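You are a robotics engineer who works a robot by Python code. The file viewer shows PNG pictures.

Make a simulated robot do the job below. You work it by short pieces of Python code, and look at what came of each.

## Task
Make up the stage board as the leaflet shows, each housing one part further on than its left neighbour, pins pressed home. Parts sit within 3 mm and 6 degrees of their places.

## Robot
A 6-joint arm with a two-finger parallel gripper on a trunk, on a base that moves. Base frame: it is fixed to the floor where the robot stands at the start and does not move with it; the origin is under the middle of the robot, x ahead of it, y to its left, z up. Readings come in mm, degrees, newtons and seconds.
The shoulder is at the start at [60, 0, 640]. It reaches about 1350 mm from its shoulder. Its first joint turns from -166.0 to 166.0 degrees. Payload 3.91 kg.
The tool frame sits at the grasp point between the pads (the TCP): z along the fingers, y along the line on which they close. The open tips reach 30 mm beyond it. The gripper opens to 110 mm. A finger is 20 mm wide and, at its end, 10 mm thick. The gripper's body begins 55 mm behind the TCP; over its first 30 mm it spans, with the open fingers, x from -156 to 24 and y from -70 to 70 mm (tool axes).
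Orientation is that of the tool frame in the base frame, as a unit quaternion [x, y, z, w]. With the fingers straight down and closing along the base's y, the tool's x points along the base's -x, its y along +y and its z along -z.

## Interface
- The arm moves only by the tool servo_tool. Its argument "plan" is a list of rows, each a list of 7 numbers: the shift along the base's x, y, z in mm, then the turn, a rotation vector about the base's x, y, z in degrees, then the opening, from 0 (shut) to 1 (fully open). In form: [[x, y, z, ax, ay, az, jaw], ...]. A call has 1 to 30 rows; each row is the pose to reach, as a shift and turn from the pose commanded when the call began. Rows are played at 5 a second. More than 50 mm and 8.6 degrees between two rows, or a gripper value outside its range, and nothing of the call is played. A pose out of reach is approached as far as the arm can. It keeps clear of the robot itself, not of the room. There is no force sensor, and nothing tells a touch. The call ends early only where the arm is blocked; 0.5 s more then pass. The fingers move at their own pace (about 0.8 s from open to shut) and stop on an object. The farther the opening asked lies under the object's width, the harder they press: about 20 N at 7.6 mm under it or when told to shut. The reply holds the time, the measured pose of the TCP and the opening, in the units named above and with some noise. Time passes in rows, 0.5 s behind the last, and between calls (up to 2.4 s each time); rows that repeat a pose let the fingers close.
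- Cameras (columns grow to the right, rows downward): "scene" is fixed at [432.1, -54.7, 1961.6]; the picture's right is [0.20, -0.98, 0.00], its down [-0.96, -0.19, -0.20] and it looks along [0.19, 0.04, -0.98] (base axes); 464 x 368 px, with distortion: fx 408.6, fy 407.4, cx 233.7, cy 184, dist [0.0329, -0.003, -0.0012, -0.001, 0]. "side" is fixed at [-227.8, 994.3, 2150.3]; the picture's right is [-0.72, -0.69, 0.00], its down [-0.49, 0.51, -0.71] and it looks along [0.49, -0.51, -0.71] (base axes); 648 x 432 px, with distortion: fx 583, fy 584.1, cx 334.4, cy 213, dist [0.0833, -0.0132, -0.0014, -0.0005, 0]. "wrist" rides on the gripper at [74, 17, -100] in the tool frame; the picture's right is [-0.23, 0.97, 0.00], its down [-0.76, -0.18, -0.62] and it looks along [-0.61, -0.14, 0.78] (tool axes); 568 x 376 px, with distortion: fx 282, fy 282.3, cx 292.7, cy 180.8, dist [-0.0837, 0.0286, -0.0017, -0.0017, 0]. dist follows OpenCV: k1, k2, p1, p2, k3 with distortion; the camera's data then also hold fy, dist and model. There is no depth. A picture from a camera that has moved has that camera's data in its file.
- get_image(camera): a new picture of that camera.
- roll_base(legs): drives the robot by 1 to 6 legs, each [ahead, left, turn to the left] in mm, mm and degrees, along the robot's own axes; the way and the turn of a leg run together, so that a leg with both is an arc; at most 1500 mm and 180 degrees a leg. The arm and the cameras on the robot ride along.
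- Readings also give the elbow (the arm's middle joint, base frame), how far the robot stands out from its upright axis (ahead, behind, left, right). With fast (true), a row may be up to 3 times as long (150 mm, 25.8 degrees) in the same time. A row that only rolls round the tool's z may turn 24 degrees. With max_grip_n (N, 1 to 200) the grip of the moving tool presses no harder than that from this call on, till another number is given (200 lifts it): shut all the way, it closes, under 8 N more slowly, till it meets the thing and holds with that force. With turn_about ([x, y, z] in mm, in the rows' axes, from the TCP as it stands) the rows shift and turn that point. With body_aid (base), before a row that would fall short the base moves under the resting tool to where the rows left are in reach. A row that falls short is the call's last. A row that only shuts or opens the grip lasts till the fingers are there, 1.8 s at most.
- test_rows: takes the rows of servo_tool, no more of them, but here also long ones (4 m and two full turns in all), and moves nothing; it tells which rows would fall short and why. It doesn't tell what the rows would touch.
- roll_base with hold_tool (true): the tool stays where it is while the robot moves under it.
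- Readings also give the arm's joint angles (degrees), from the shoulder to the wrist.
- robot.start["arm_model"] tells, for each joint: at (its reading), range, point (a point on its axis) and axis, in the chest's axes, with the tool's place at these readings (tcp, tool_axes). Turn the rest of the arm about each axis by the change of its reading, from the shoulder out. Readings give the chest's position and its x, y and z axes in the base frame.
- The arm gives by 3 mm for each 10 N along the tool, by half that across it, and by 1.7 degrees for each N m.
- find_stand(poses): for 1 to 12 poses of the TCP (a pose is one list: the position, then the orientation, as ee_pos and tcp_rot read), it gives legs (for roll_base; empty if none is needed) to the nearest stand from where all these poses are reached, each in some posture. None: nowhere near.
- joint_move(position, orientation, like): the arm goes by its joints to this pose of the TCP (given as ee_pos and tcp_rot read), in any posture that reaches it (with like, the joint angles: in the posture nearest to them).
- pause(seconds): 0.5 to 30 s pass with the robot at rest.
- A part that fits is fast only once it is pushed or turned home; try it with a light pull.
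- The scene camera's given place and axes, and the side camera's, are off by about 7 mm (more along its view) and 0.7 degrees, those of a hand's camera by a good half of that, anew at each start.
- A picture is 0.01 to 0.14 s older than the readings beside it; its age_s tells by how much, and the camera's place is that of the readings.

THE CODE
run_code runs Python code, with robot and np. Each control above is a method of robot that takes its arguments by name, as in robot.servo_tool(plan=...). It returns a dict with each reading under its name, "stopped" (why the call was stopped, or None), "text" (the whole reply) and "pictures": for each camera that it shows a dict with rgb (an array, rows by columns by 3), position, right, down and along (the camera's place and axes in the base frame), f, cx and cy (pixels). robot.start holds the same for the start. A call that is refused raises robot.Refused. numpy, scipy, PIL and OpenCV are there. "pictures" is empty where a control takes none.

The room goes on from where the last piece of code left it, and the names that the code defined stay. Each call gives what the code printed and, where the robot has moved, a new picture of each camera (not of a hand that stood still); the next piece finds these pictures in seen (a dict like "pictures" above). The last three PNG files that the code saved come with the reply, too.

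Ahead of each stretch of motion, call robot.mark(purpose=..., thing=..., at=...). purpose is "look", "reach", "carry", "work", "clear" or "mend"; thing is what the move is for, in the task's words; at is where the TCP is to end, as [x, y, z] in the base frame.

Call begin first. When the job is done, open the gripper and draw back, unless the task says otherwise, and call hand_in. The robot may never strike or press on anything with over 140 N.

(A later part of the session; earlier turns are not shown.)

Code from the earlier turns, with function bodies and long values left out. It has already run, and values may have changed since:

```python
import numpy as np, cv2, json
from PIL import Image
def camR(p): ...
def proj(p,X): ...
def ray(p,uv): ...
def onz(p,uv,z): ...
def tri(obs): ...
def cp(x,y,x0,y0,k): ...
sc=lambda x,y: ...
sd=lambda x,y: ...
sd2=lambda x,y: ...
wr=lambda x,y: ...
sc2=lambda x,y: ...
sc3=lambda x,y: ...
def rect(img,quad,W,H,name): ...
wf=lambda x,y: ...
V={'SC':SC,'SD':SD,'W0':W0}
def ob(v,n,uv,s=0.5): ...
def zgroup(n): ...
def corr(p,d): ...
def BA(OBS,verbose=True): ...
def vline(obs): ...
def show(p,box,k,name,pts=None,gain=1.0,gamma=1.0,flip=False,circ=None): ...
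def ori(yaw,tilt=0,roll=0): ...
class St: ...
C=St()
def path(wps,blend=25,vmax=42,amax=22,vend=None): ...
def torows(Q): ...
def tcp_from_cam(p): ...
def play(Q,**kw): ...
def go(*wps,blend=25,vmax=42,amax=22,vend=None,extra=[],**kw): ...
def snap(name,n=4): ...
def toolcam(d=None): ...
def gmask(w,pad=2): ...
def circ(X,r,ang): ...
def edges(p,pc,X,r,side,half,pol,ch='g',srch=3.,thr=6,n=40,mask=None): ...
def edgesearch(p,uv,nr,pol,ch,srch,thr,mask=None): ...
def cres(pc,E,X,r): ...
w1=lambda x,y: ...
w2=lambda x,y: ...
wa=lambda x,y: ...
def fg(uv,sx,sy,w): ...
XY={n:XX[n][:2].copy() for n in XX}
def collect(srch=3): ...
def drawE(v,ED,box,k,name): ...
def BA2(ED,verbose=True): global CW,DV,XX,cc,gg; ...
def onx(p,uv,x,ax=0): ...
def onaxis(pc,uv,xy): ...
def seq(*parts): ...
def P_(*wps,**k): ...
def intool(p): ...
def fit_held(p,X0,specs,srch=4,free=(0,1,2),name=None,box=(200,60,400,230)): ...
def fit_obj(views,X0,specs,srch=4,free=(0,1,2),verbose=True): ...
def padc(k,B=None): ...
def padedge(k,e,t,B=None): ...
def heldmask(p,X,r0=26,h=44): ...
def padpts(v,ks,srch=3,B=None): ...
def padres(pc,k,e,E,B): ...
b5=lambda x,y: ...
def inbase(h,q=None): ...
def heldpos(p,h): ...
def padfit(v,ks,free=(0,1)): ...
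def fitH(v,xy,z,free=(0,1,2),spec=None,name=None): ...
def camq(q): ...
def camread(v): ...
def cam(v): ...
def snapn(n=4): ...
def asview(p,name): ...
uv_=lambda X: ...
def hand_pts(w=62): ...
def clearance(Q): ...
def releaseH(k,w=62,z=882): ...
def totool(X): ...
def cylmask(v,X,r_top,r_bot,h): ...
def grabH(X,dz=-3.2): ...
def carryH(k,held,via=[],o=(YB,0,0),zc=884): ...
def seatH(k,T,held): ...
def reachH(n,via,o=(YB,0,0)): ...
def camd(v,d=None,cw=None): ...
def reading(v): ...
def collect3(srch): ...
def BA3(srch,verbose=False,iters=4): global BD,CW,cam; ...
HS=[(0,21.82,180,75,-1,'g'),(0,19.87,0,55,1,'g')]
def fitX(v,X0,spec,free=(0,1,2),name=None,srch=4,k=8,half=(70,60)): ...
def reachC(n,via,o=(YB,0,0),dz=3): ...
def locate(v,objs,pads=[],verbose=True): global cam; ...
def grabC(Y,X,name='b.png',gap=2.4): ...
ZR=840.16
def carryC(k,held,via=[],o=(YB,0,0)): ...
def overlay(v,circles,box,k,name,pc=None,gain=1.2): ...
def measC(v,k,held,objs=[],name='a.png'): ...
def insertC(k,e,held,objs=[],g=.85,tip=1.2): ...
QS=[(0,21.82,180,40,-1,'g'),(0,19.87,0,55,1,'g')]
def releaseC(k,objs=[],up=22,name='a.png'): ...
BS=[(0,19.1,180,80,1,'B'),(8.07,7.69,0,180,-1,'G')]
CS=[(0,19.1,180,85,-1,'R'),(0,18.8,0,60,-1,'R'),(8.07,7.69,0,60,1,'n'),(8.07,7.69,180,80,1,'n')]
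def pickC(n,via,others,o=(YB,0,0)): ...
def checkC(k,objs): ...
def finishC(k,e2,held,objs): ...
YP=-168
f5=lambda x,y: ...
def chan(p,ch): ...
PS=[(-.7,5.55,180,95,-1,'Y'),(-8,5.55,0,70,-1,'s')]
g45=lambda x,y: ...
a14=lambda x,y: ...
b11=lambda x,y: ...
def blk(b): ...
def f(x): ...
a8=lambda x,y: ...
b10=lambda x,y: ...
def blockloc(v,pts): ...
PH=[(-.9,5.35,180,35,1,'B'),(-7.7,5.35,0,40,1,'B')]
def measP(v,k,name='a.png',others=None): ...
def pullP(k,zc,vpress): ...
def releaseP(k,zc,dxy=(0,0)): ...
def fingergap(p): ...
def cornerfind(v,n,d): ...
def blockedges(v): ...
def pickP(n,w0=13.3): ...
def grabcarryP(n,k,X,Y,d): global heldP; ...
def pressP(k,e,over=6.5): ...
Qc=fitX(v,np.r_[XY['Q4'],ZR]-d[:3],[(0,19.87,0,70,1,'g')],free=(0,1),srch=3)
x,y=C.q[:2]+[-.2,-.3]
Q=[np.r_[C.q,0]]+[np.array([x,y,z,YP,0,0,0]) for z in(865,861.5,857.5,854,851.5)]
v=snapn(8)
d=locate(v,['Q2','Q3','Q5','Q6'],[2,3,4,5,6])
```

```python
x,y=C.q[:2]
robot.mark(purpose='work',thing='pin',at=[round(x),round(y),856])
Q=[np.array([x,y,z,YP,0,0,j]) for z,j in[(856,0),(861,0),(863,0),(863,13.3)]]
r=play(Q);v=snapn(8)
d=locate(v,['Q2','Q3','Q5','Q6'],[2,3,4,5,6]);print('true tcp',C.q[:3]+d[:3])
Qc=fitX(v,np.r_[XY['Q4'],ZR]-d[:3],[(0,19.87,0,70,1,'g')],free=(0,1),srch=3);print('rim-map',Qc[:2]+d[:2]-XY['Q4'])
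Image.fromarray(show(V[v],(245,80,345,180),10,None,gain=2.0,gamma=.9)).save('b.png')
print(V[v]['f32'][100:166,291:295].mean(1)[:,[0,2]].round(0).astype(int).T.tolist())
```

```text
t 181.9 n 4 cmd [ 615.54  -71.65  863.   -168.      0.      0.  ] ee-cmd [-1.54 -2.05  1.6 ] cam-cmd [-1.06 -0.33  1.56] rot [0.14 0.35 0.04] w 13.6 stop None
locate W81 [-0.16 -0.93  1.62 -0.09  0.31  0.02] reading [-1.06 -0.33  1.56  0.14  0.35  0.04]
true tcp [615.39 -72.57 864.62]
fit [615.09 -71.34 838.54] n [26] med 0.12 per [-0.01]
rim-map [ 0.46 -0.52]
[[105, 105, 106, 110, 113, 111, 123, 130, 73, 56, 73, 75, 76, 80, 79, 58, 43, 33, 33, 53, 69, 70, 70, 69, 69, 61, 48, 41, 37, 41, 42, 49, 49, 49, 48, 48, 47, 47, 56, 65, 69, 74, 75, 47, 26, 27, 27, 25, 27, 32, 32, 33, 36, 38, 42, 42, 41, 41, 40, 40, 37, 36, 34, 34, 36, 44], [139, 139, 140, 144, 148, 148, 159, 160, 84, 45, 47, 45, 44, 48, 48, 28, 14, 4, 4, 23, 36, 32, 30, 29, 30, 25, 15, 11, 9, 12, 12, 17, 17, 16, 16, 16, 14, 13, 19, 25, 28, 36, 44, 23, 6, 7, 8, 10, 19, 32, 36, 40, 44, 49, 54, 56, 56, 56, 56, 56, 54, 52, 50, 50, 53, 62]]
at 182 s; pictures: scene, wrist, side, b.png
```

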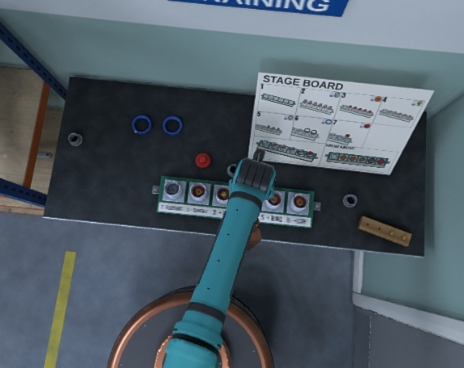

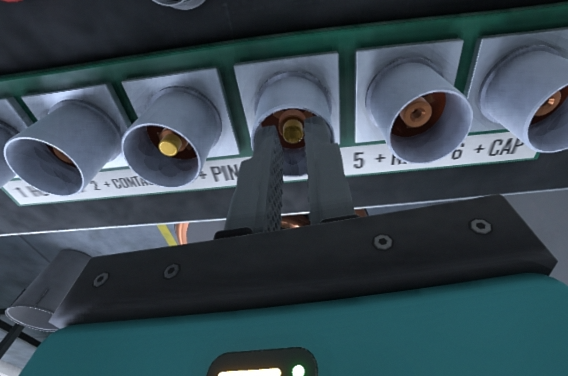

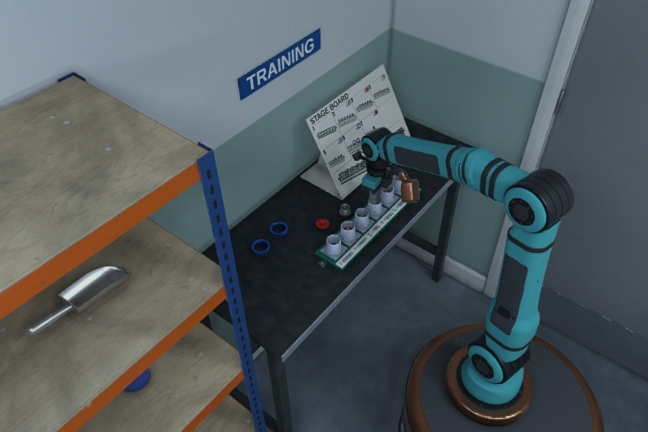

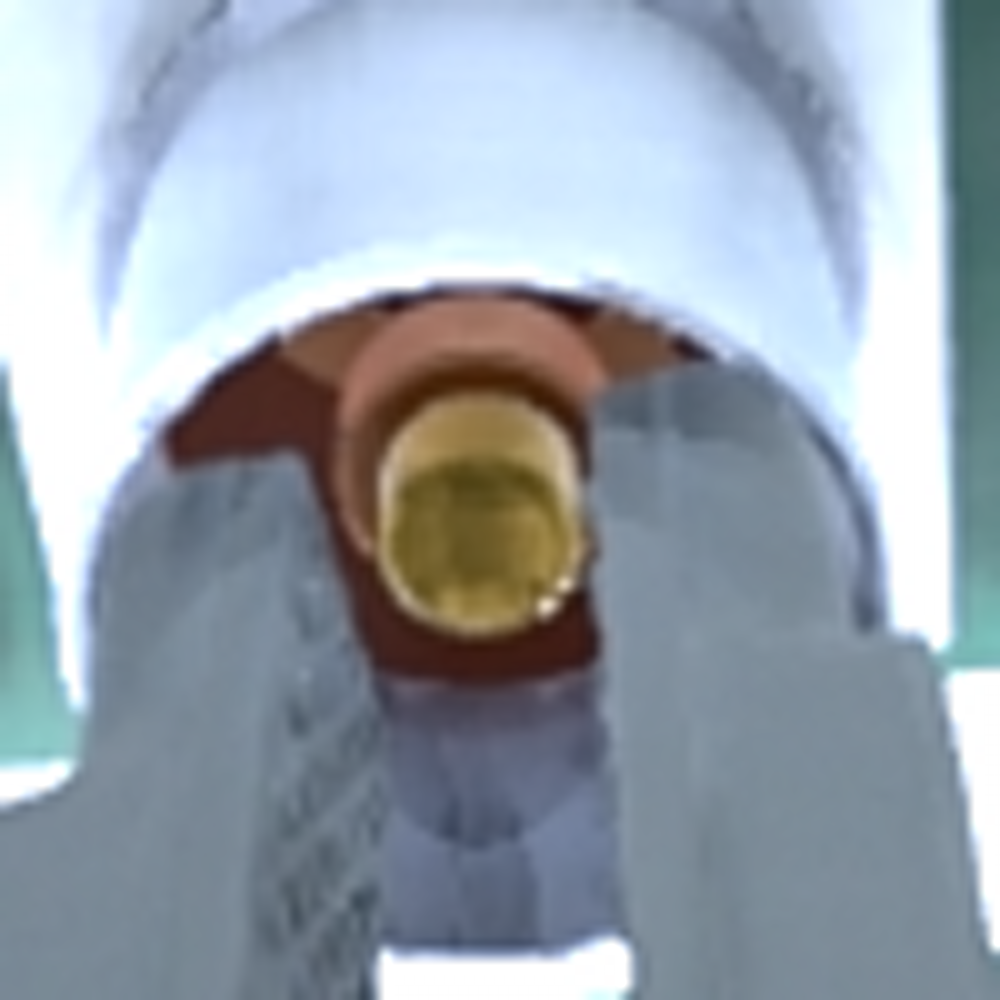

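```python
XY['Q4']=Qc[:2]+d[:2];v0=v
x,y=C.q[:2]+[-.5,.3]
Q=[np.array([x,y,z,YP,0,0,j]) for z,j in[(860.5,13.3),(856.5,13.3),(854.3,13.3),(854.3,0),(856,0),(857.8,0)]]
r=play(Q);v=snapn(8)
d=locate(v,['Q2','Q3','Q5','Q6'],[2,3,4,5,6]);print('true tcp',C.q[:3]+d[:3])
Qc=fitX(v,np.r_[XY['Q4'],ZR]-d[:3],[(0,19.87,0,70,1,'g')],free=(0,1),srch=4);print('rim-map',Qc[:2]+d[:2]-XY['Q4'])
Image.fromarray(show(V[v],(245,80,345,180),10,None,gain=2.0,gamma=.9)).save('b.png')
print(V[v]['f32'][110:166,291:295].mean(1)[:,[0,2]].round(0).astype(int).T.tolist())
```

```text
t 184.1 n 6 cmd [ 615.04  -71.35  857.8  -168.      0.      0.  ] ee-cmd [-1.74 -0.05  0.1 ] cam-cmd [-2.59  0.84  0.75] rot [0.07 0.19 0.05] w 9.5 stop None
locate W82 [-0.96 -0.07  0.82 -0.12  0.19  0.01] reading [-2.59  0.84  0.75  0.07  0.19  0.05]
true tcp [614.08 -71.42 858.62]
fit [614.8  -70.89 839.34] n [24] med 0.29 per [0.1]
rim-map [-1.09  1.3 ]
[[103, 111, 120, 79, 70, 76, 77, 78, 80, 69, 55, 37, 32, 32, 42, 69, 66, 63, 61, 61, 64, 50, 41, 27, 28, 30, 30, 28, 31, 31, 31, 32, 33, 35, 35, 32, 31, 31, 35, 44, 26, 25, 23, 24, 44, 40, 38, 38, 38, 38, 38, 36, 34, 33, 33, 32], [137, 144, 143, 80, 52, 48, 46, 46, 48, 39, 27, 9, 4, 4, 13, 38, 32, 28, 26, 26, 29, 18, 13, 3, 5, 8, 7, 6, 8, 7, 8, 8, 9, 10, 10, 8, 7, 9, 17, 28, 10, 8, 9, 18, 49, 53, 53, 53, 53, 54, 54, 52, 49, 48, 49, 48]]
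at 184 s; pictures: scene, wrist, side, b.png
```

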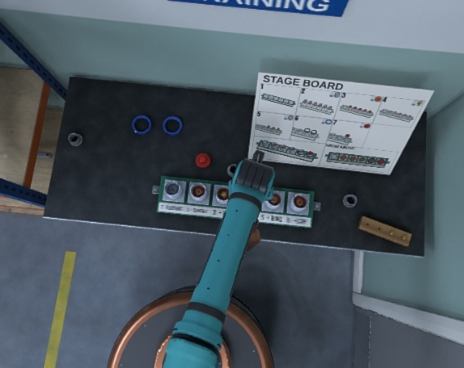

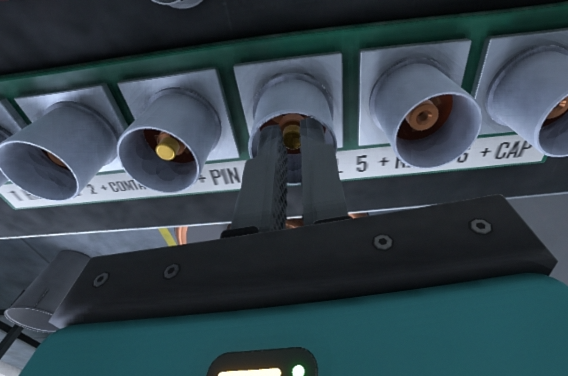

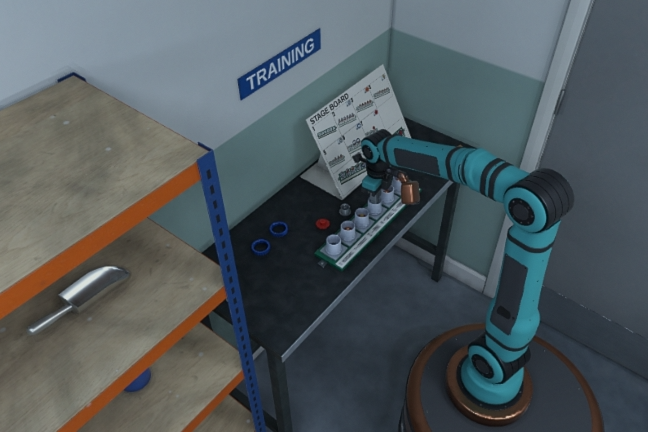

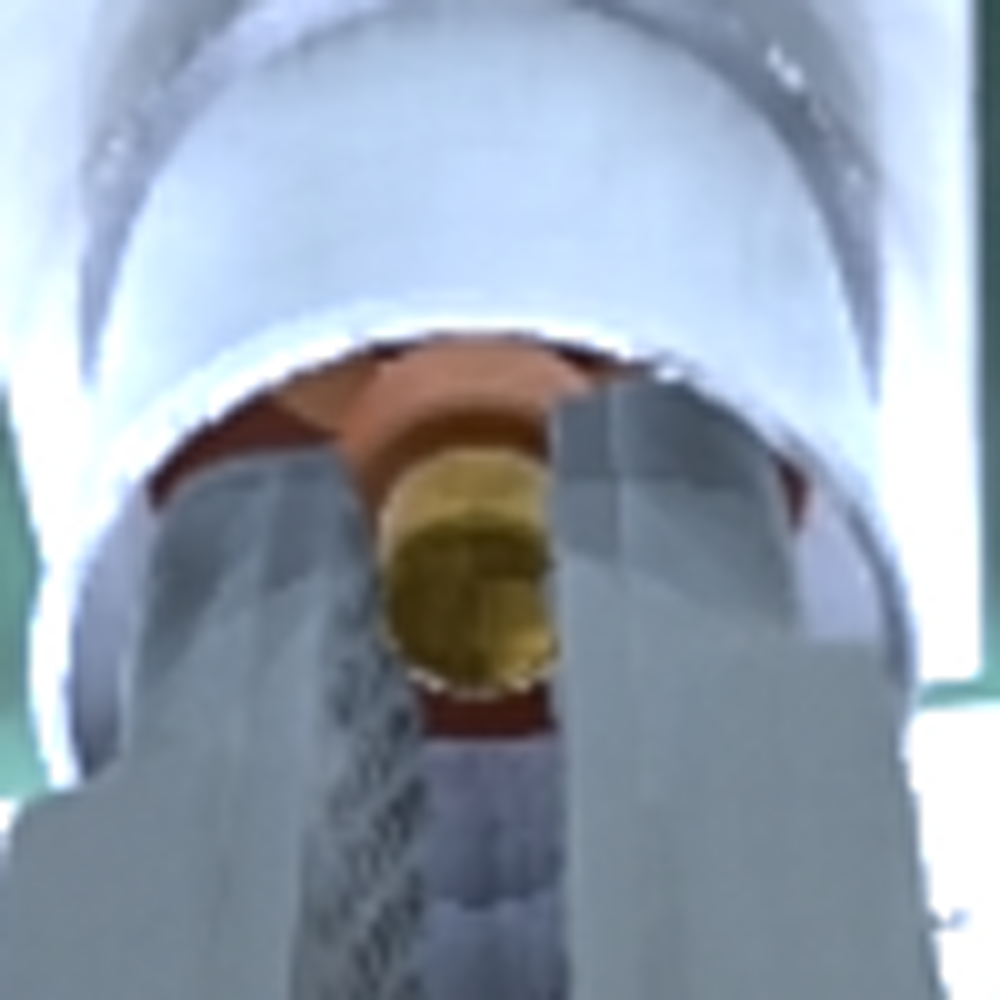

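```python
x,y=C.q[:2]+[.6,0]
robot.mark(purpose='clear',thing='pin',at=[round(x),round(y),867])
Q=[np.array([x,y,z,YP,0,0,j]) for z,j in[(855.3,0),(854.0,0),(854.0,13.3),(856,13.3),(861,13.3),(867,13.3)]]
r=play(Q);v=snapn(6)
d=locate(v,['Q2','Q3','Q5','Q6'],[2,3,4,5,6]);print('true tcp',C.q[:3]+d[:3])
Qc=fitX(v,np.r_[XY['Q4'],ZR]-d[:3],[(0,19.87,0,70,1,'g')],free=(0,1),srch=4);print('rim-map',Qc[:2]+d[:2]-XY['Q4'],'rel pad',Qc[:2]+d[:2]-padc(4)[:2])
Image.fromarray(show(V[v],(245,80,345,180),10,None,gain=2.0,gamma=.9)).save('b.png')
if np.linalg.norm(Qc[:2]+d[:2]-padc(4)[:2])<1.8:
    XY['Q4']=Qc[:2]+d[:2]
    X,Y,d=pickP('Pc')
```

```text
t 185.7 n 6 cmd [ 615.64  -71.35  867.   -168.      0.      0.  ] ee-cmd [-2.04 -0.85 -1.9 ] cam-cmd [-0.98 -1.24 -0.41] rot [ 0.14 -0.16  0.06] w 13.5 stop None
locate W83 [-0.26 -1.06 -0.36  0.01 -0.05  0.06] reading [-0.98 -1.24 -0.41  0.14 -0.16  0.06]
true tcp [615.38 -72.41 866.64]
fit [615.11 -71.   840.52] n [29] med 0.14 per [0.01]
rim-map [-0.08  0.2 ] rel pad [-0.26 -0.73]
{'wall': 236, 'rack': 578, 'rwall': 52, 'leaf': 125}
t 189.2 n 15 cmd [ 598.73 -486.62  833.68 -168.      0.      0.  ] ee-cmd [-1.33  0.02 -0.18] cam-cmd [-0.44 -0.68 -0.91] rot [-0.06  0.06 -0.13] w 22.7 stop None
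fit [ 598.09 -486.5   807.54] n [24, 37] med 0.38 per [0.17, -0.07]
d [-0.3  -1.14 -0.31 -0.15  0.06 -0.28] seen-map [-0.64  0.12  1.16] pin vs block [-0.3  -0.63  0.  ]
at 189 s; pictures: scene, wrist, side, b.png, c.png
```

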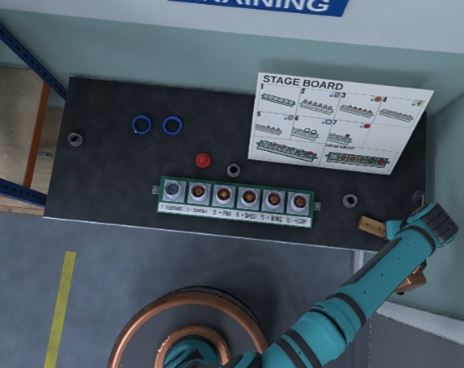

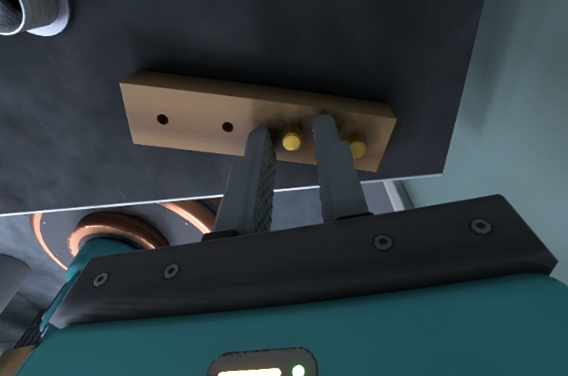

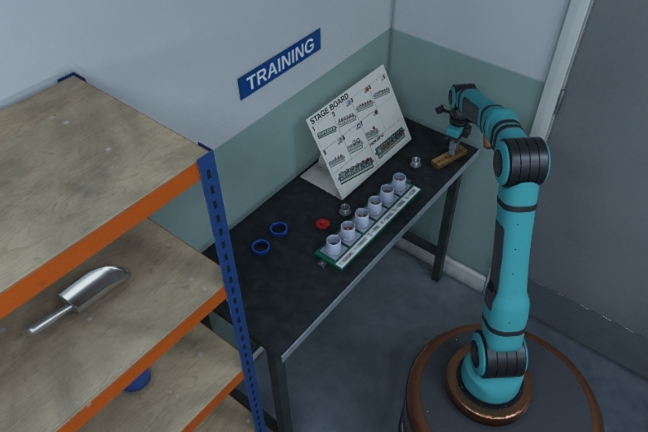

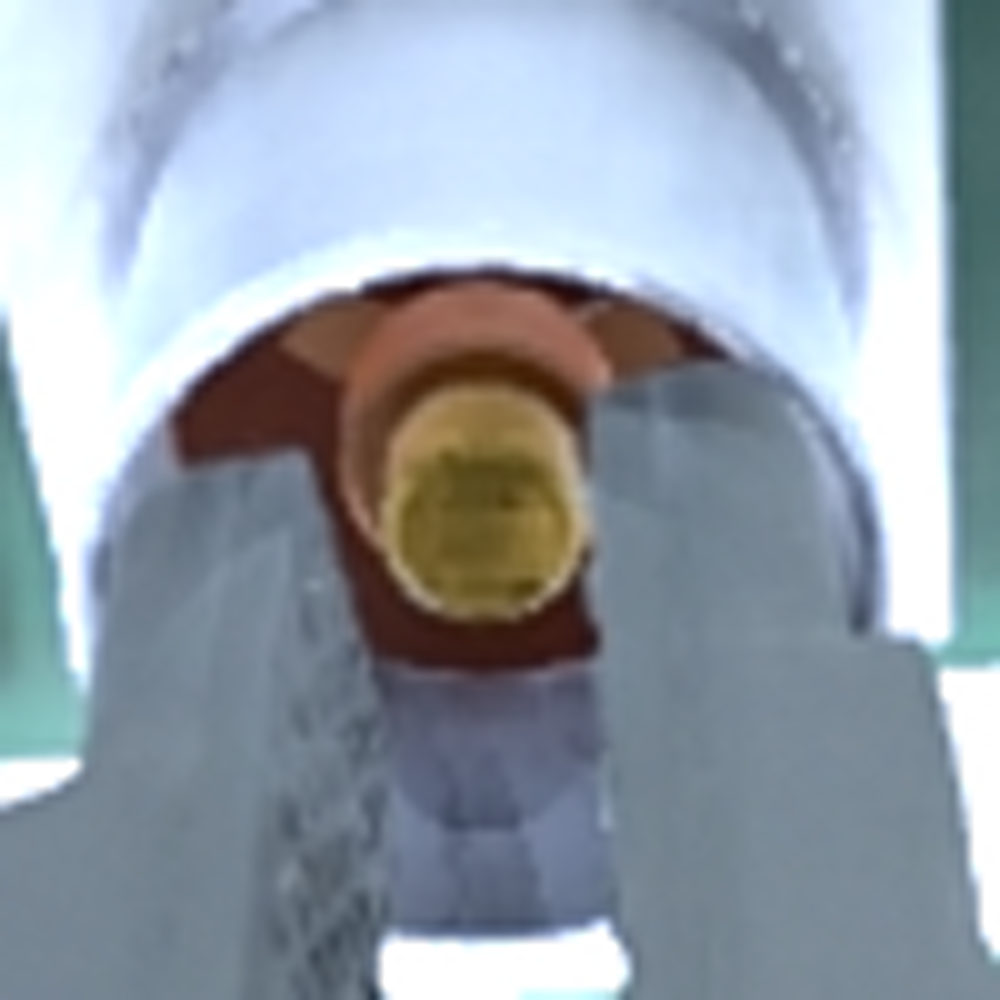

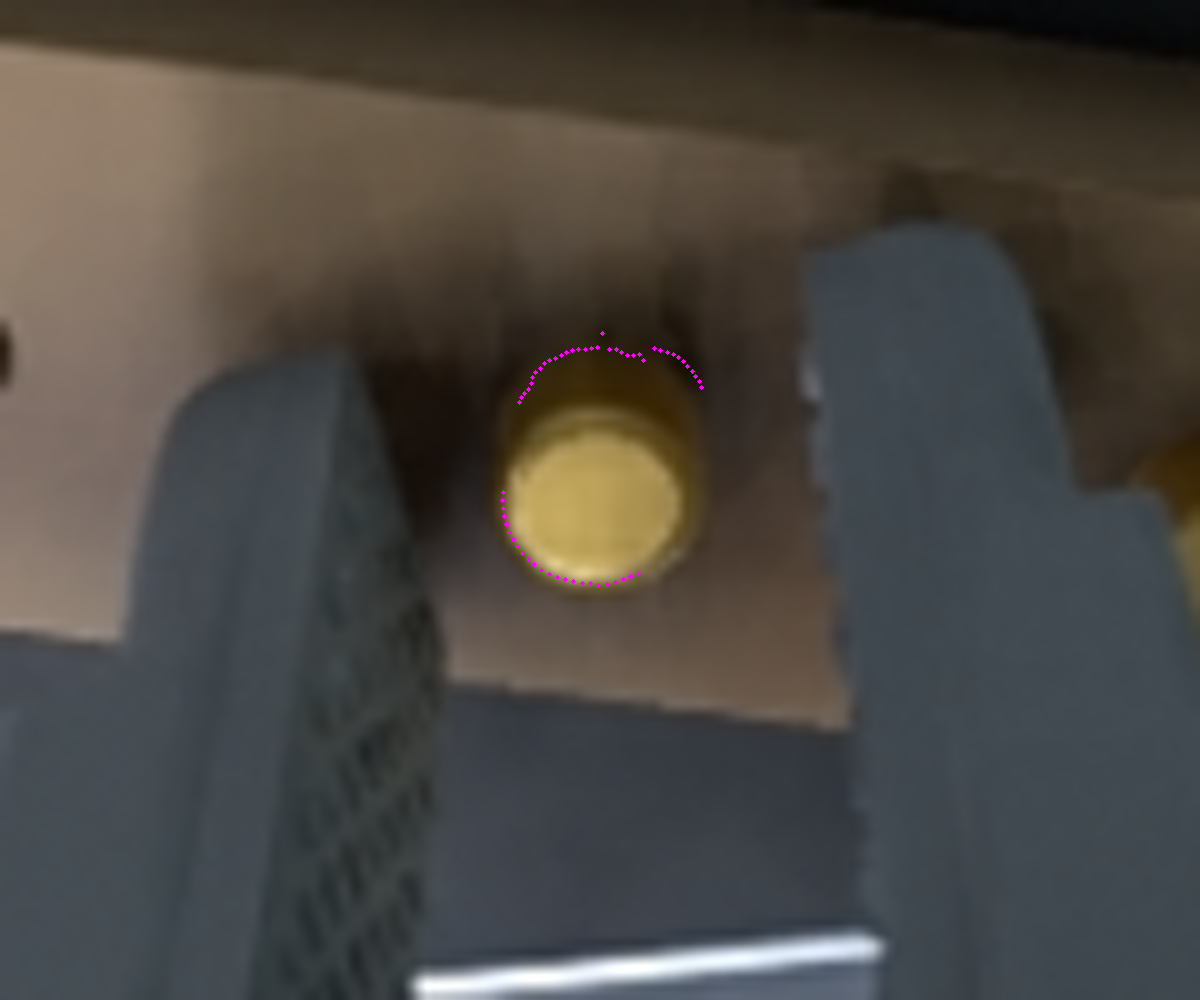

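```python
e,eq,d=grabcarryP('Pc',5,X,Y,d)
```

```text
t 189.8 n 2 cmd [ 598.33 -486.27  831.61 -168.      0.      0.  ] ee-cmd [-1.33 -1.13 -0.71] cam-cmd [ 0.28 -2.09  0.4 ] rot [-0.04  0.16 -0.19] w 9.8 stop None
fit [ -0.52   0.   -24.84] n [19, 26] med 0.11 per [-0.01, 0.01]
held at pick [ -0.52   0.   -24.84]
{'wall': 235, 'rack': 648, 'rwall': 52, 'leaf': 122}
t 193.1 n 14 cmd [ 624.09 -141.57  875.05 -168.      0.      0.  ] ee-cmd [-2.79 -1.43  0.35] cam-cmd [-2.4  -0.1   1.07] rot [-0.14  0.17 -0.1 ] w 9.8 stop None
fit [ -0.28   0.   -24.84] n [17, 25] med 0.37 per [-0.88, -0.24]
held now [ -0.28   0.   -24.84]
locate W86 [-0.88 -0.44  1.06 -0.14  0.14 -0.21] reading [-2.4  -0.1   1.07 -0.14  0.17 -0.1 ]
fit [ 623.67 -141.71  839.1 ] n [39] med 0.15 per [0.0]
pin top - boss [-0.11 -0.01 28.91] pin - rim [ 0.03  0.06 11.11] rim - map [-0.11  0.28]
at 193 s; pictures: scene, wrist, side, a.png
```

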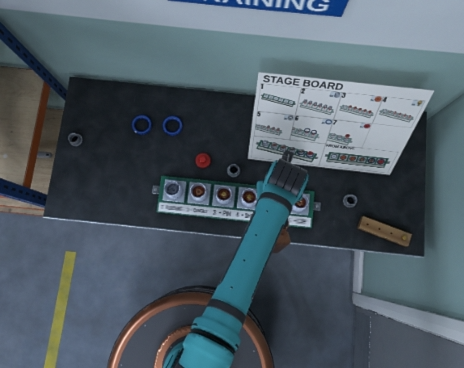

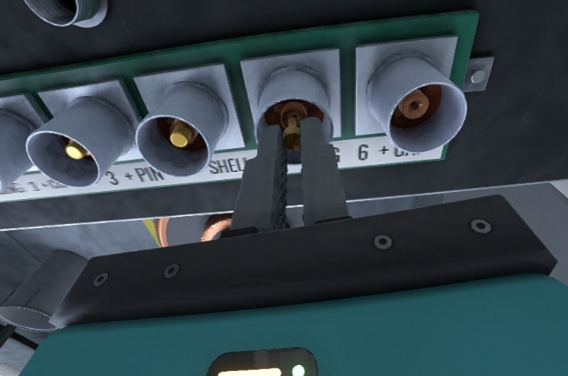

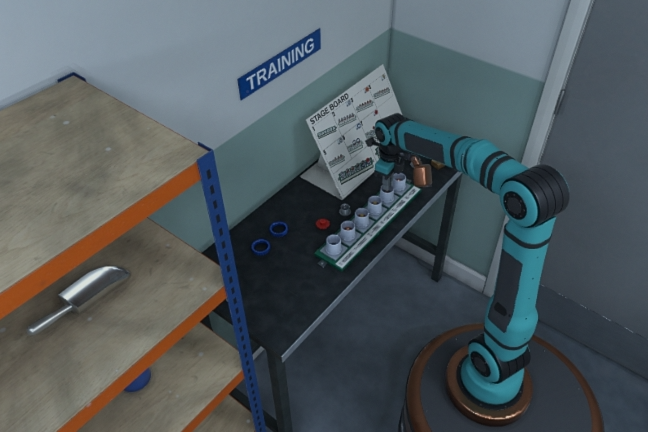

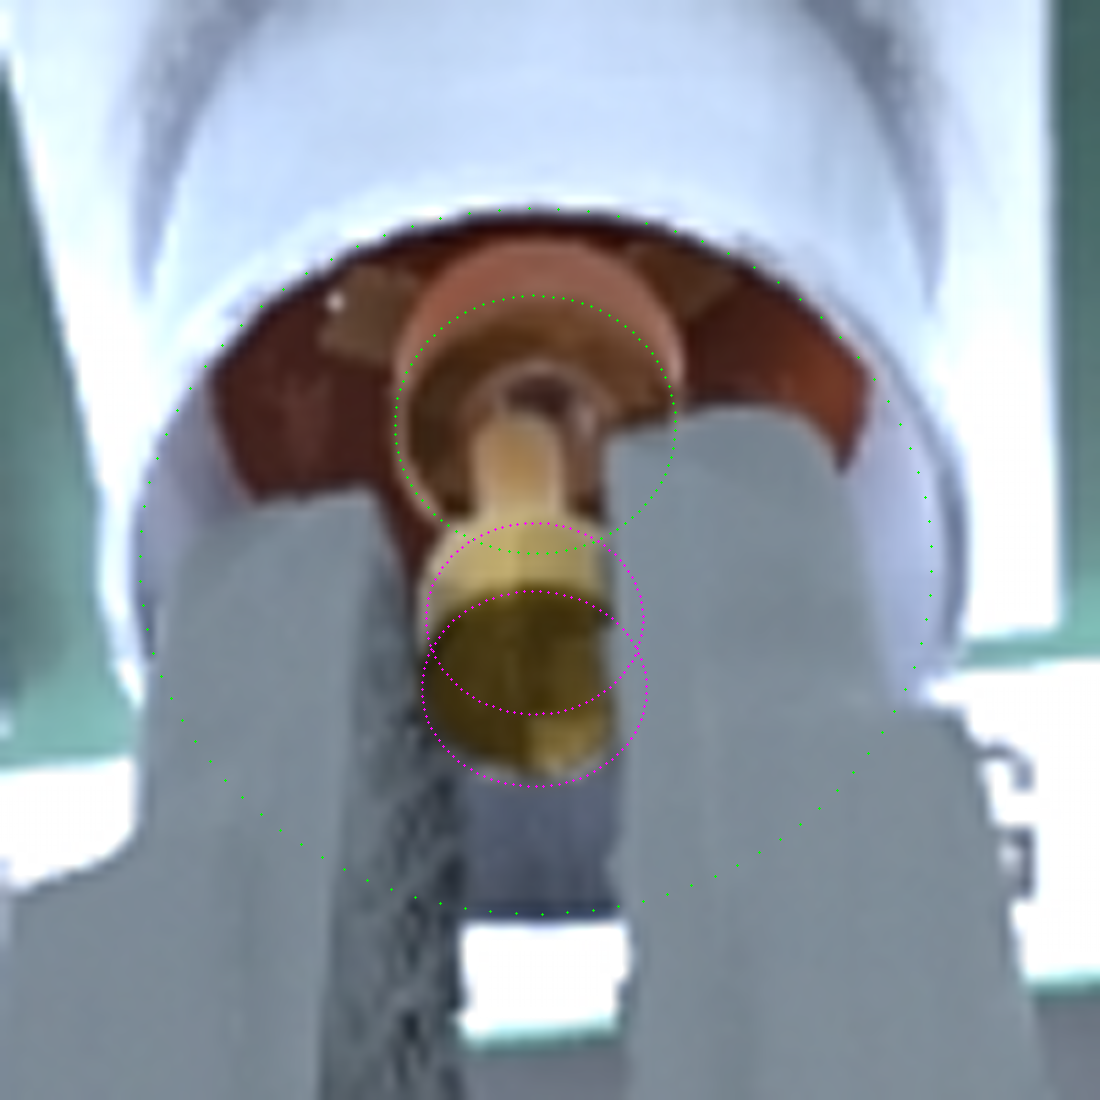

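```python
e2=e+np.array([.35,.85,0])
v,zh,e,d=pressP(5,e2,over=6.5)
print('true tcp',C.q[:3]+d[:3])
Image.fromarray(show(V[v],(245,80,345,180),10,None,gain=2.0,gamma=.9)).save('b.png')
print(V[v]['f32'][110:166,291:295].mean(1)[:,[0,2]].round(0).astype(int).T.tolist())
```

```text
t 195.1 n 9 cmd [ 623.9  -142.23  847.34 -168.      0.      0.  ] ee-cmd [-1.5  -0.97  6.26] cam-cmd [-1.44 -0.11  6.51] rot [ 0.08  0.18 -0.13] w 9.9 stop None
home cmd z 853.8386055789282
locate W87 [-0.42 -0.9   6.58 -0.04  0.1  -0.24] reading [-1.44 -0.11  6.51  0.08  0.18 -0.13]
fit [ 623.68 -141.71  833.58] n [13] med 0.23 per [0.02]
pin top - boss [ 0.16 -1.15  6.72] pin - rim [ -0.18  -0.61 -11.08] rim - map [ 0.37 -0.19]
true tcp [ 623.48 -143.14  853.92]
[[117, 118, 125, 125, 123, 135, 138, 104, 75, 80, 82, 84, 84, 62, 52, 37, 35, 40, 60, 65, 65, 66, 66, 66, 60, 52, 36, 28, 30, 31, 31, 31, 31, 32, 32, 31, 31, 31, 30, 30, 30, 32, 54, 34, 27, 28, 28, 35, 41, 37, 35, 36, 38, 41, 40, 39], [152, 154, 162, 163, 162, 172, 165, 111, 61, 52, 50, 51, 52, 31, 23, 7, 6, 11, 30, 31, 28, 28, 28, 28, 23, 19, 8, 4, 7, 8, 8, 7, 7, 8, 8, 8, 7, 8, 6, 7, 8, 14, 39, 18, 9, 10, 14, 31, 45, 46, 46, 48, 51, 56, 56, 55]]
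at 195 s; pictures: scene, wrist, side, c.png, b.png
```

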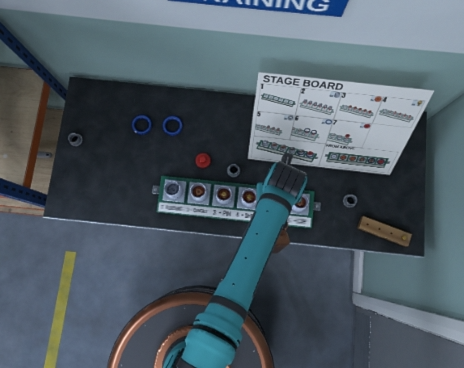

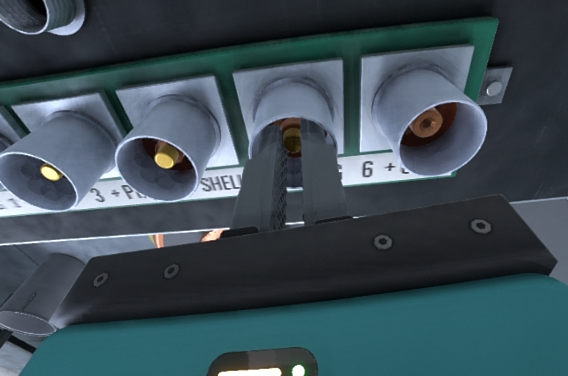

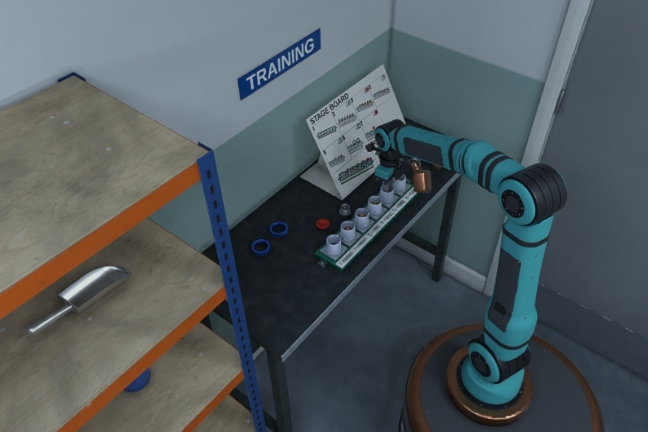

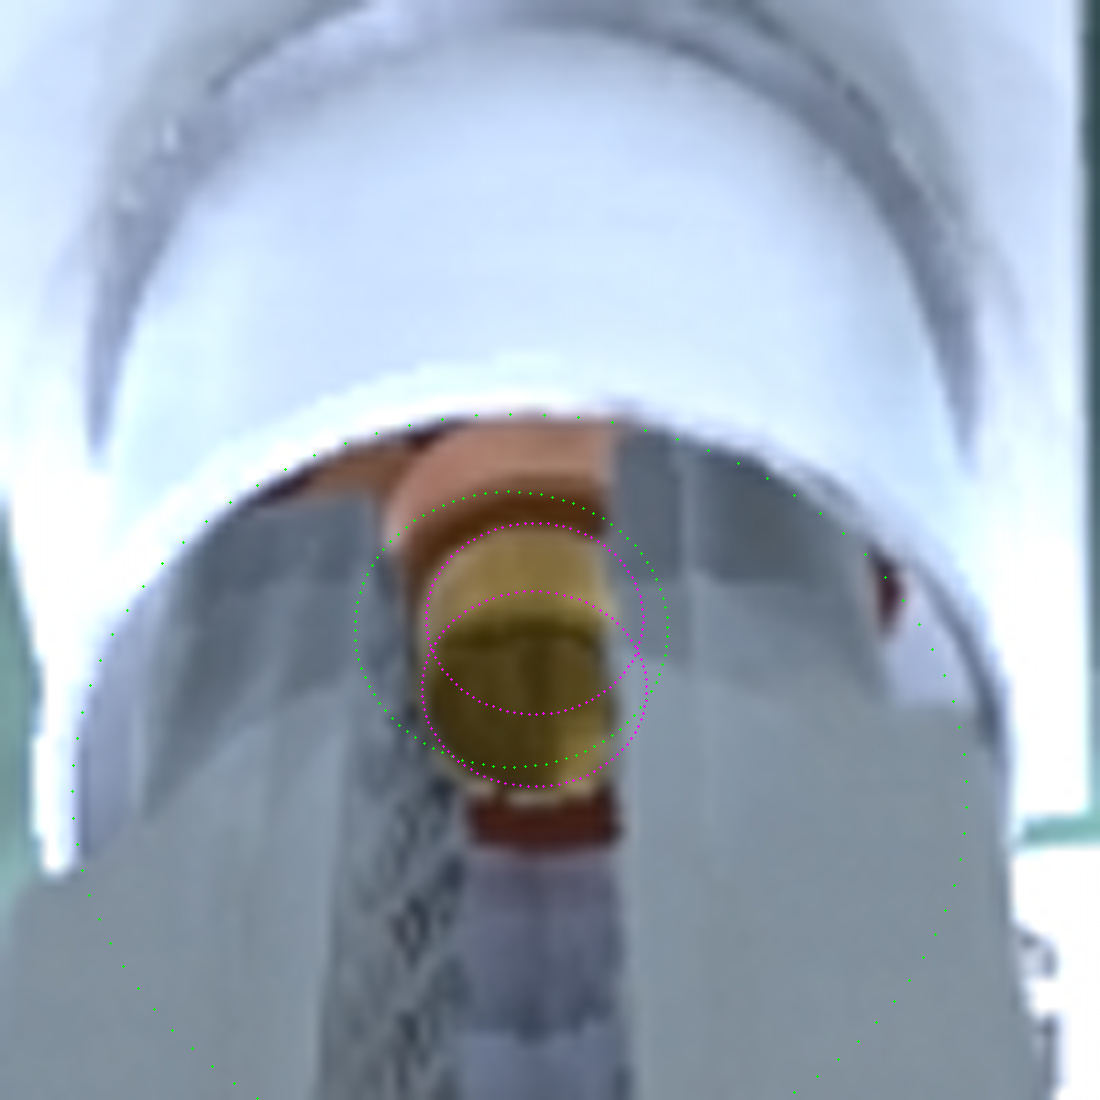

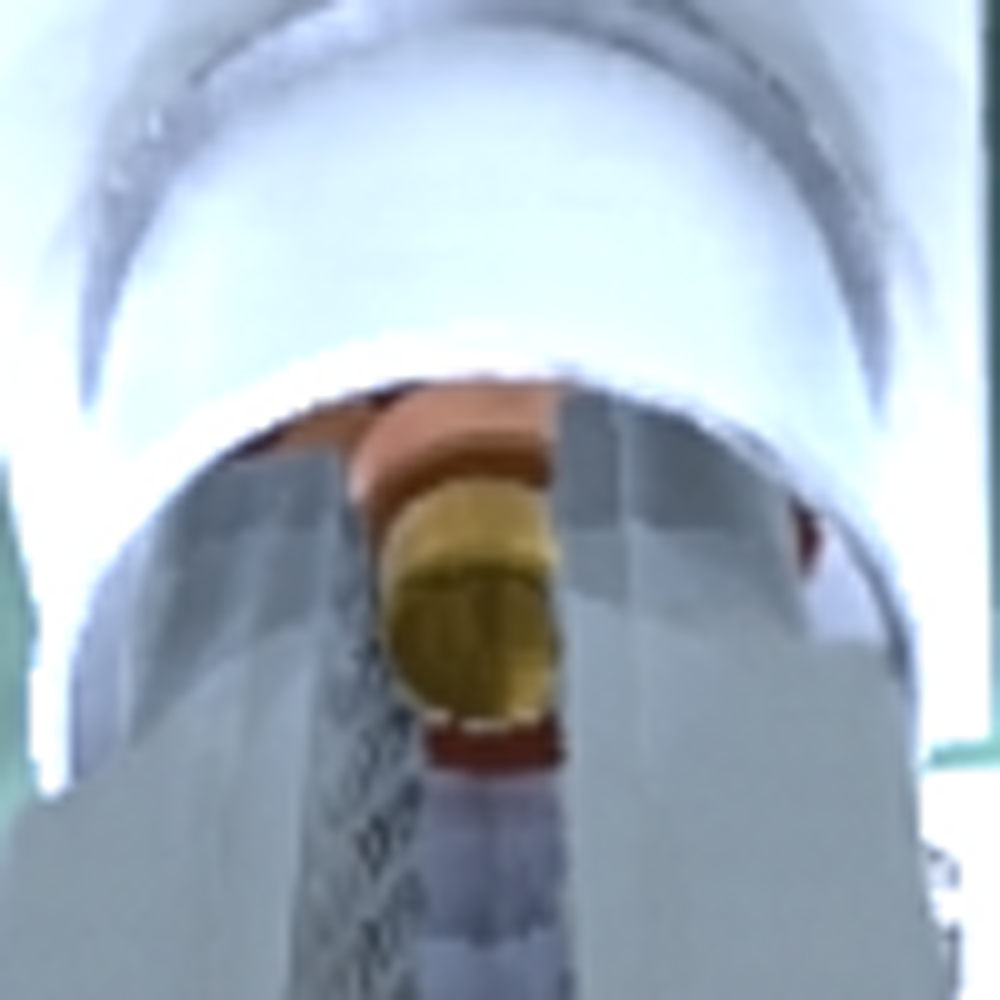

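```python
vp=v
v,e,d=pullP(5,856.6,vp)
print('true tcp',C.q[:3]+d[:3])
```

```text
t 196.1 n 3 cmd [ 623.9  -142.23  856.6  -168.      0.      0.  ] ee-cmd [ 0.2  -0.37  1.2 ] cam-cmd [-0.35 -1.4  -0.49] rot [-0.03  0.31 -0.13] w 9.8 stop None
locate W88 [ 0.59 -1.33  0.6  -0.05  0.27 -0.2 ] reading [-0.35 -1.4  -0.49 -0.03  0.31 -0.13]
fit [ 622.62 -141.46  839.56] n [14] med 0.13 per [0.05]
pin top - boss [ 1.17 -1.58 10.  ] pin - rim [ 0.89 -0.85 -7.8 ] rim - map [ 0.32 -0.37]
W87 [[117, 118, 125, 125, 123, 135, 138, 104, 75, 80, 82, 84, 84, 62, 52, 37, 35, 40, 60, 65, 65, 66, 66, 66, 60, 52, 36, 28, 30, 31, 31, 31, 31, 32, 32, 31, 31, 31, 30, 30, 30, 32, 54, 34, 27, 28, 28, 35, 41, 37, 35, 36, 38, 41, 40, 39], [152, 154, 162, 163, 162, 172, 165, 111, 61, 52, 50, 51, 52, 31, 23, 7, 6, 11, 30, 31, 28, 28, 28, 28, 23, 19, 8, 4, 7, 8, 8, 7, 7, 8, 8, 8, 7, 8, 6, 7, 8, 14, 39, 18, 9, 10, 14, 31, 45, 46, 46, 48, 51, 56, 56, 55]]
W88 [[115, 118, 120, 120, 121, 124, 68, 64, 78, 80, 81, 84, 85, 62, 51, 37, 35, 39, 60, 65, 65, 65, 65, 68, 61, 48, 33, 29, 29, 29, 28, 28, 29, 30, 29, 29, 29, 29, 28, 28, 27, 30, 51, 32, 26, 27, 26, 31, 43, 38, 35, 36, 37, 39, 39, 38], [150, 153, 155, 156, 156, 152, 77, 50, 51, 48, 48, 51, 52, 30, 22, 8, 7, 11, 30, 32, 29, 28, 27, 29, 24, 16, 7, 6, 7, 7, 7, 6, 7, 7, 7, 7, 6, 6, 6, 6, 6, 12, 36, 17, 9, 9, 10, 23, 43, 45, 46, 48, 50, 54, 54, 53]]
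true tcp [ 624.49 -143.57  857.2 ]
at 196 s; pictures: scene, wrist, side, b.png, a.png
```

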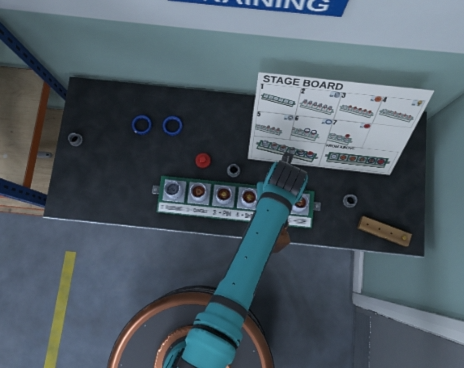

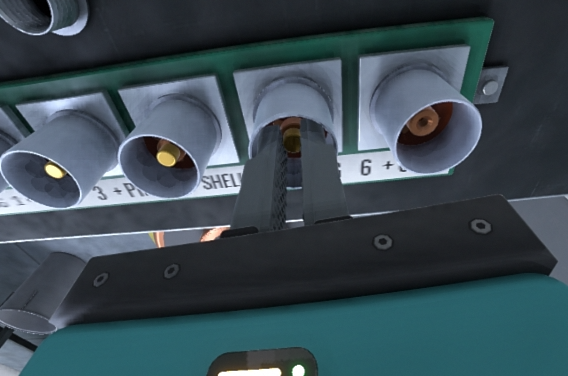

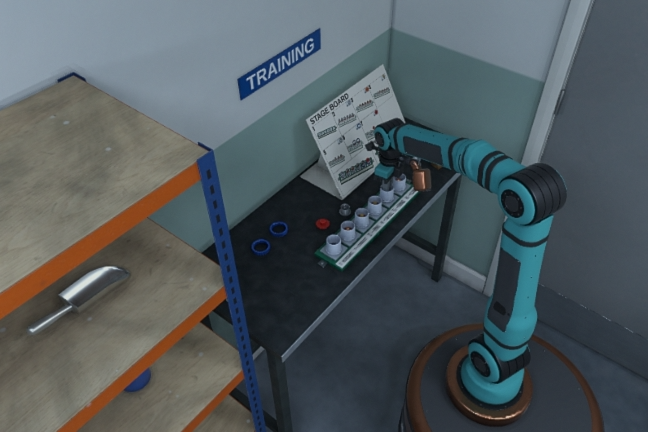

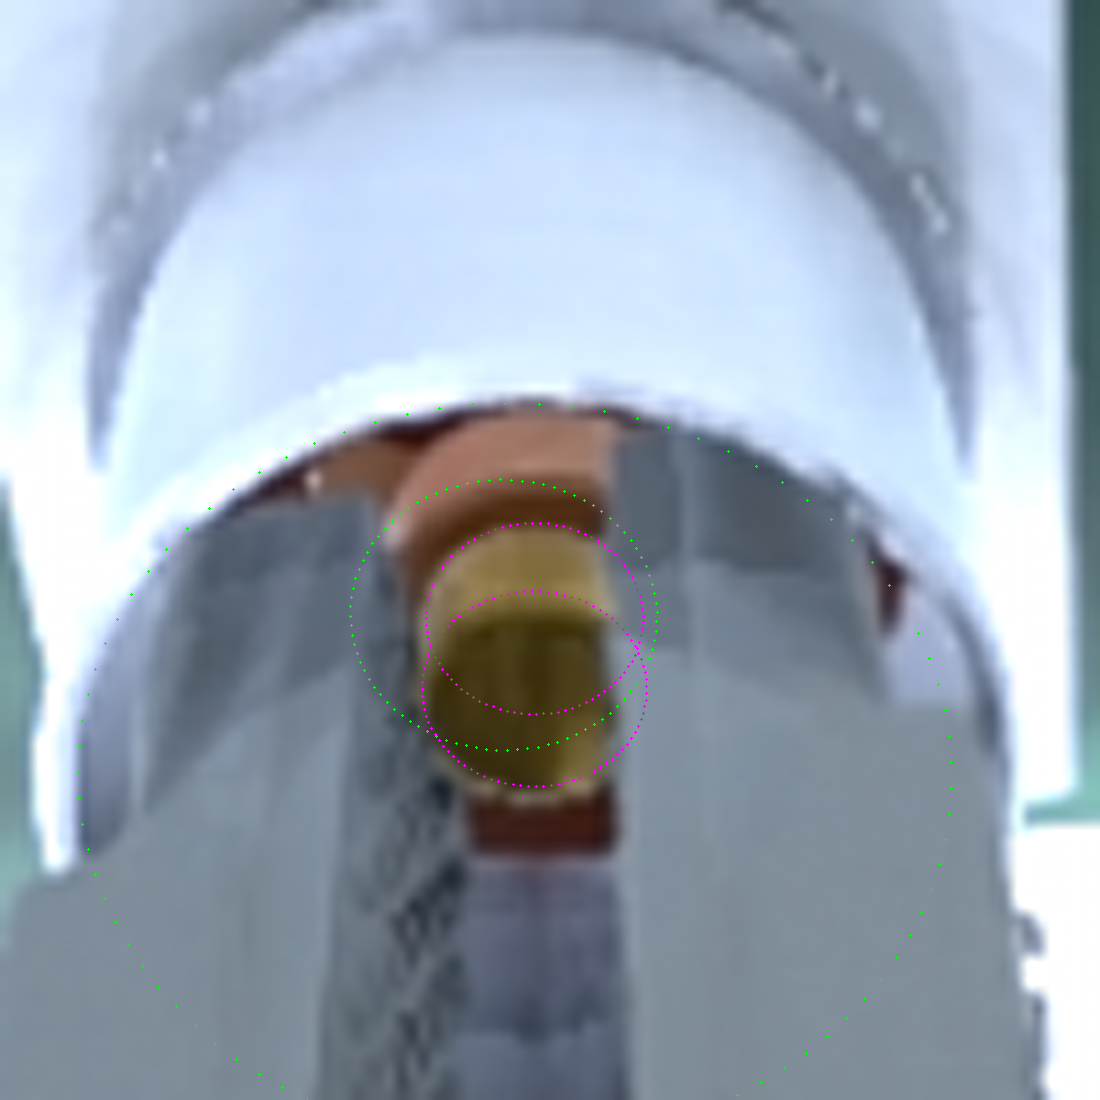

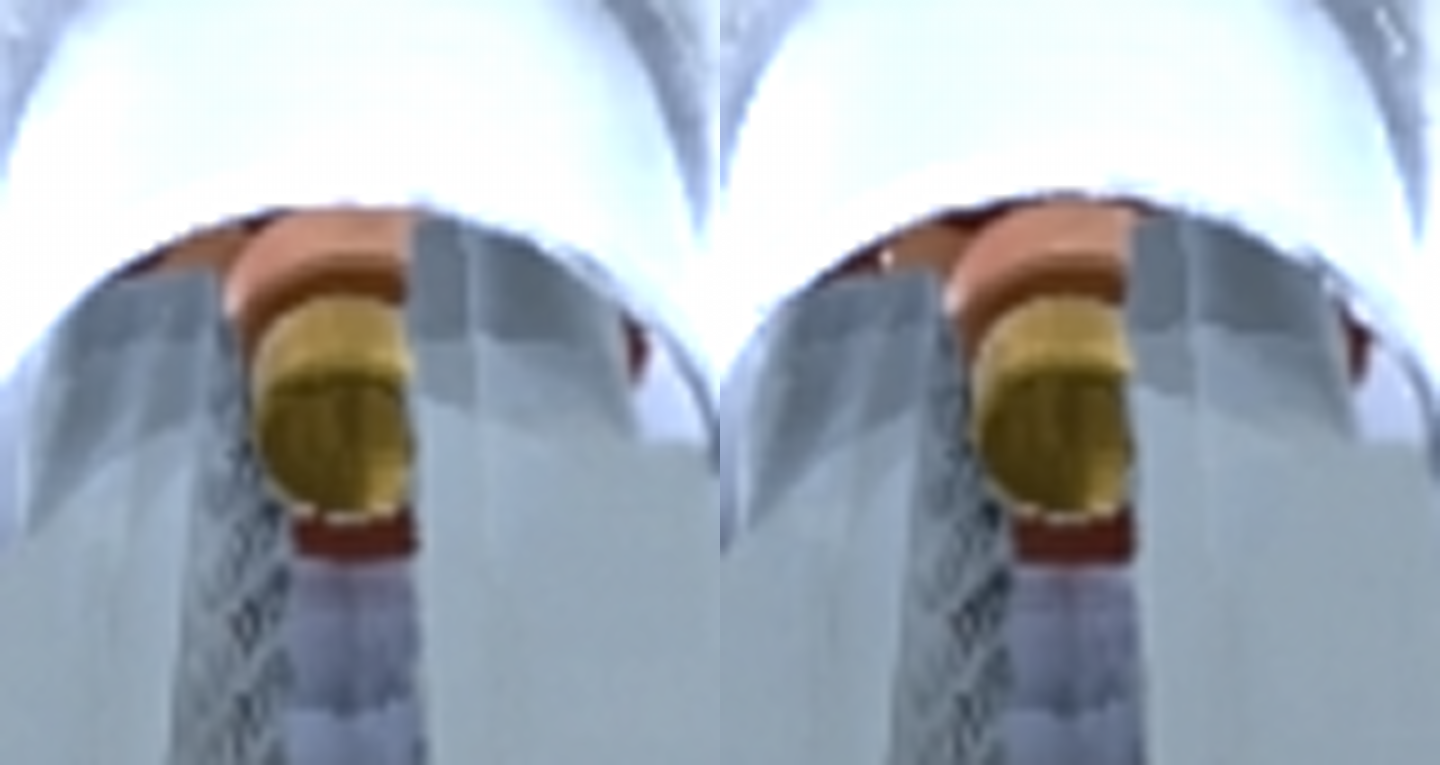

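```python
x,y=C.q[:2]+[-.8,.7]
robot.mark(purpose='clear',thing='pin',at=[round(x),round(y),867])
Q=[np.array([x,y,z,YP,0,0,j]) for z,j in[(854.2,0),(852.8,0),(852.8,13.3),(855,13.3),(861,13.3),(866.3,13.3)]]
r=play(Q);v=snapn(12)
d=locate(v,['Q3','Q4','Q6'],[3,4,5,6]);print('true tcp',C.q[:3]+d[:3])
Qc=fitX(v,np.r_[XY['Q5'],ZR]-d[:3],[(0,19.87,0,70,1,'g')],free=(0,1),srch=4);print('rim-map',Qc[:2]+d[:2]-XY['Q5'],'rel pad',Qc[:2]+d[:2]-padc(5)[:2])
Image.fromarray(np.hstack([show(V[j],(262,92,322,162),12,None,gain=2.0,gamma=.9) for j in('W83',v)])).save('b.png')
for j in('W81','W83',v): print(j,V[j]['f32'][104:152,291:295].mean(1)[:,[0,2]].round(0).astype(int).T.tolist())
```

```text
t 197.9 n 6 cmd [ 623.1  -141.53  866.3  -168.      0.      0.  ] ee-cmd [-1.8  -1.37  1.3 ] cam-cmd [-0.4  -1.42  1.77] rot [-0.16  0.28 -0.28] w 13.0 stop None
locate W89 [-0.19 -0.9   1.65 -0.12  0.22 -0.22] reading [-0.4  -1.42  1.77 -0.16  0.28 -0.28]
true tcp [ 622.91 -142.43  867.95]
fit [ 622.88 -141.56  838.51] n [36] med 0.26 per [-0.01]
rim-map [-0.2  -0.03] rel pad [0.23 0.61]
W81 [[113, 111, 123, 130, 73, 56, 73, 75, 76, 80, 79, 58, 43, 33, 33, 53, 69, 70, 70, 69, 69, 61, 48, 41, 37, 41, 42, 49, 49, 49, 48, 48, 47, 47, 56, 65, 69, 74, 75, 47, 26, 27, 27, 25, 27, 32, 32, 33], [148, 148, 159, 160, 84, 45, 47, 45, 44, 48, 48, 28, 14, 4, 4, 23, 36, 32, 30, 29, 30, 25, 15, 11, 9, 12, 12, 17, 17, 16, 16, 16, 14, 13, 19, 25, 28, 36, 44, 23, 6, 7, 8, 10, 19, 32, 36, 40]]
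W83 [[114, 120, 83, 33, 55, 69, 70, 71, 74, 70, 58, 38, 34, 34, 50, 70, 68, 67, 67, 66, 62, 54, 41, 39, 41, 41, 42, 48, 48, 47, 46, 47, 51, 53, 47, 50, 58, 48, 27, 24, 25, 24, 22, 32, 34, 34, 35, 37], [148, 150, 100, 31, 35, 39, 36, 37, 40, 37, 27, 8, 4, 5, 19, 36, 31, 28, 27, 27, 25, 20, 10, 11, 13, 12, 12, 17, 17, 15, 15, 15, 18, 19, 14, 18, 28, 24, 7, 6, 8, 8, 10, 27, 37, 40, 44, 47]]
W89 [[109, 51, 58, 75, 77, 78, 80, 72, 56, 39, 34, 33, 44, 73, 70, 69, 68, 67, 62, 61, 49, 45, 44, 45, 44, 43, 43, 46, 49, 48, 47, 53, 57, 59, 68, 67, 29, 24, 26, 24, 22, 37, 38, 38, 40, 42, 43, 43], [134, 57, 43, 48, 45, 45, 47, 40, 27, 10, 5, 3, 13, 37, 31, 27, 26, 25, 23, 24, 15, 13, 13, 14, 13, 13, 12, 14, 17, 15, 13, 18, 20, 21, 33, 38, 7, 4, 8, 9, 15, 39, 48, 51, 54, 56, 58, 58]]
at 198 s; pictures: scene, wrist, side, b.png
```

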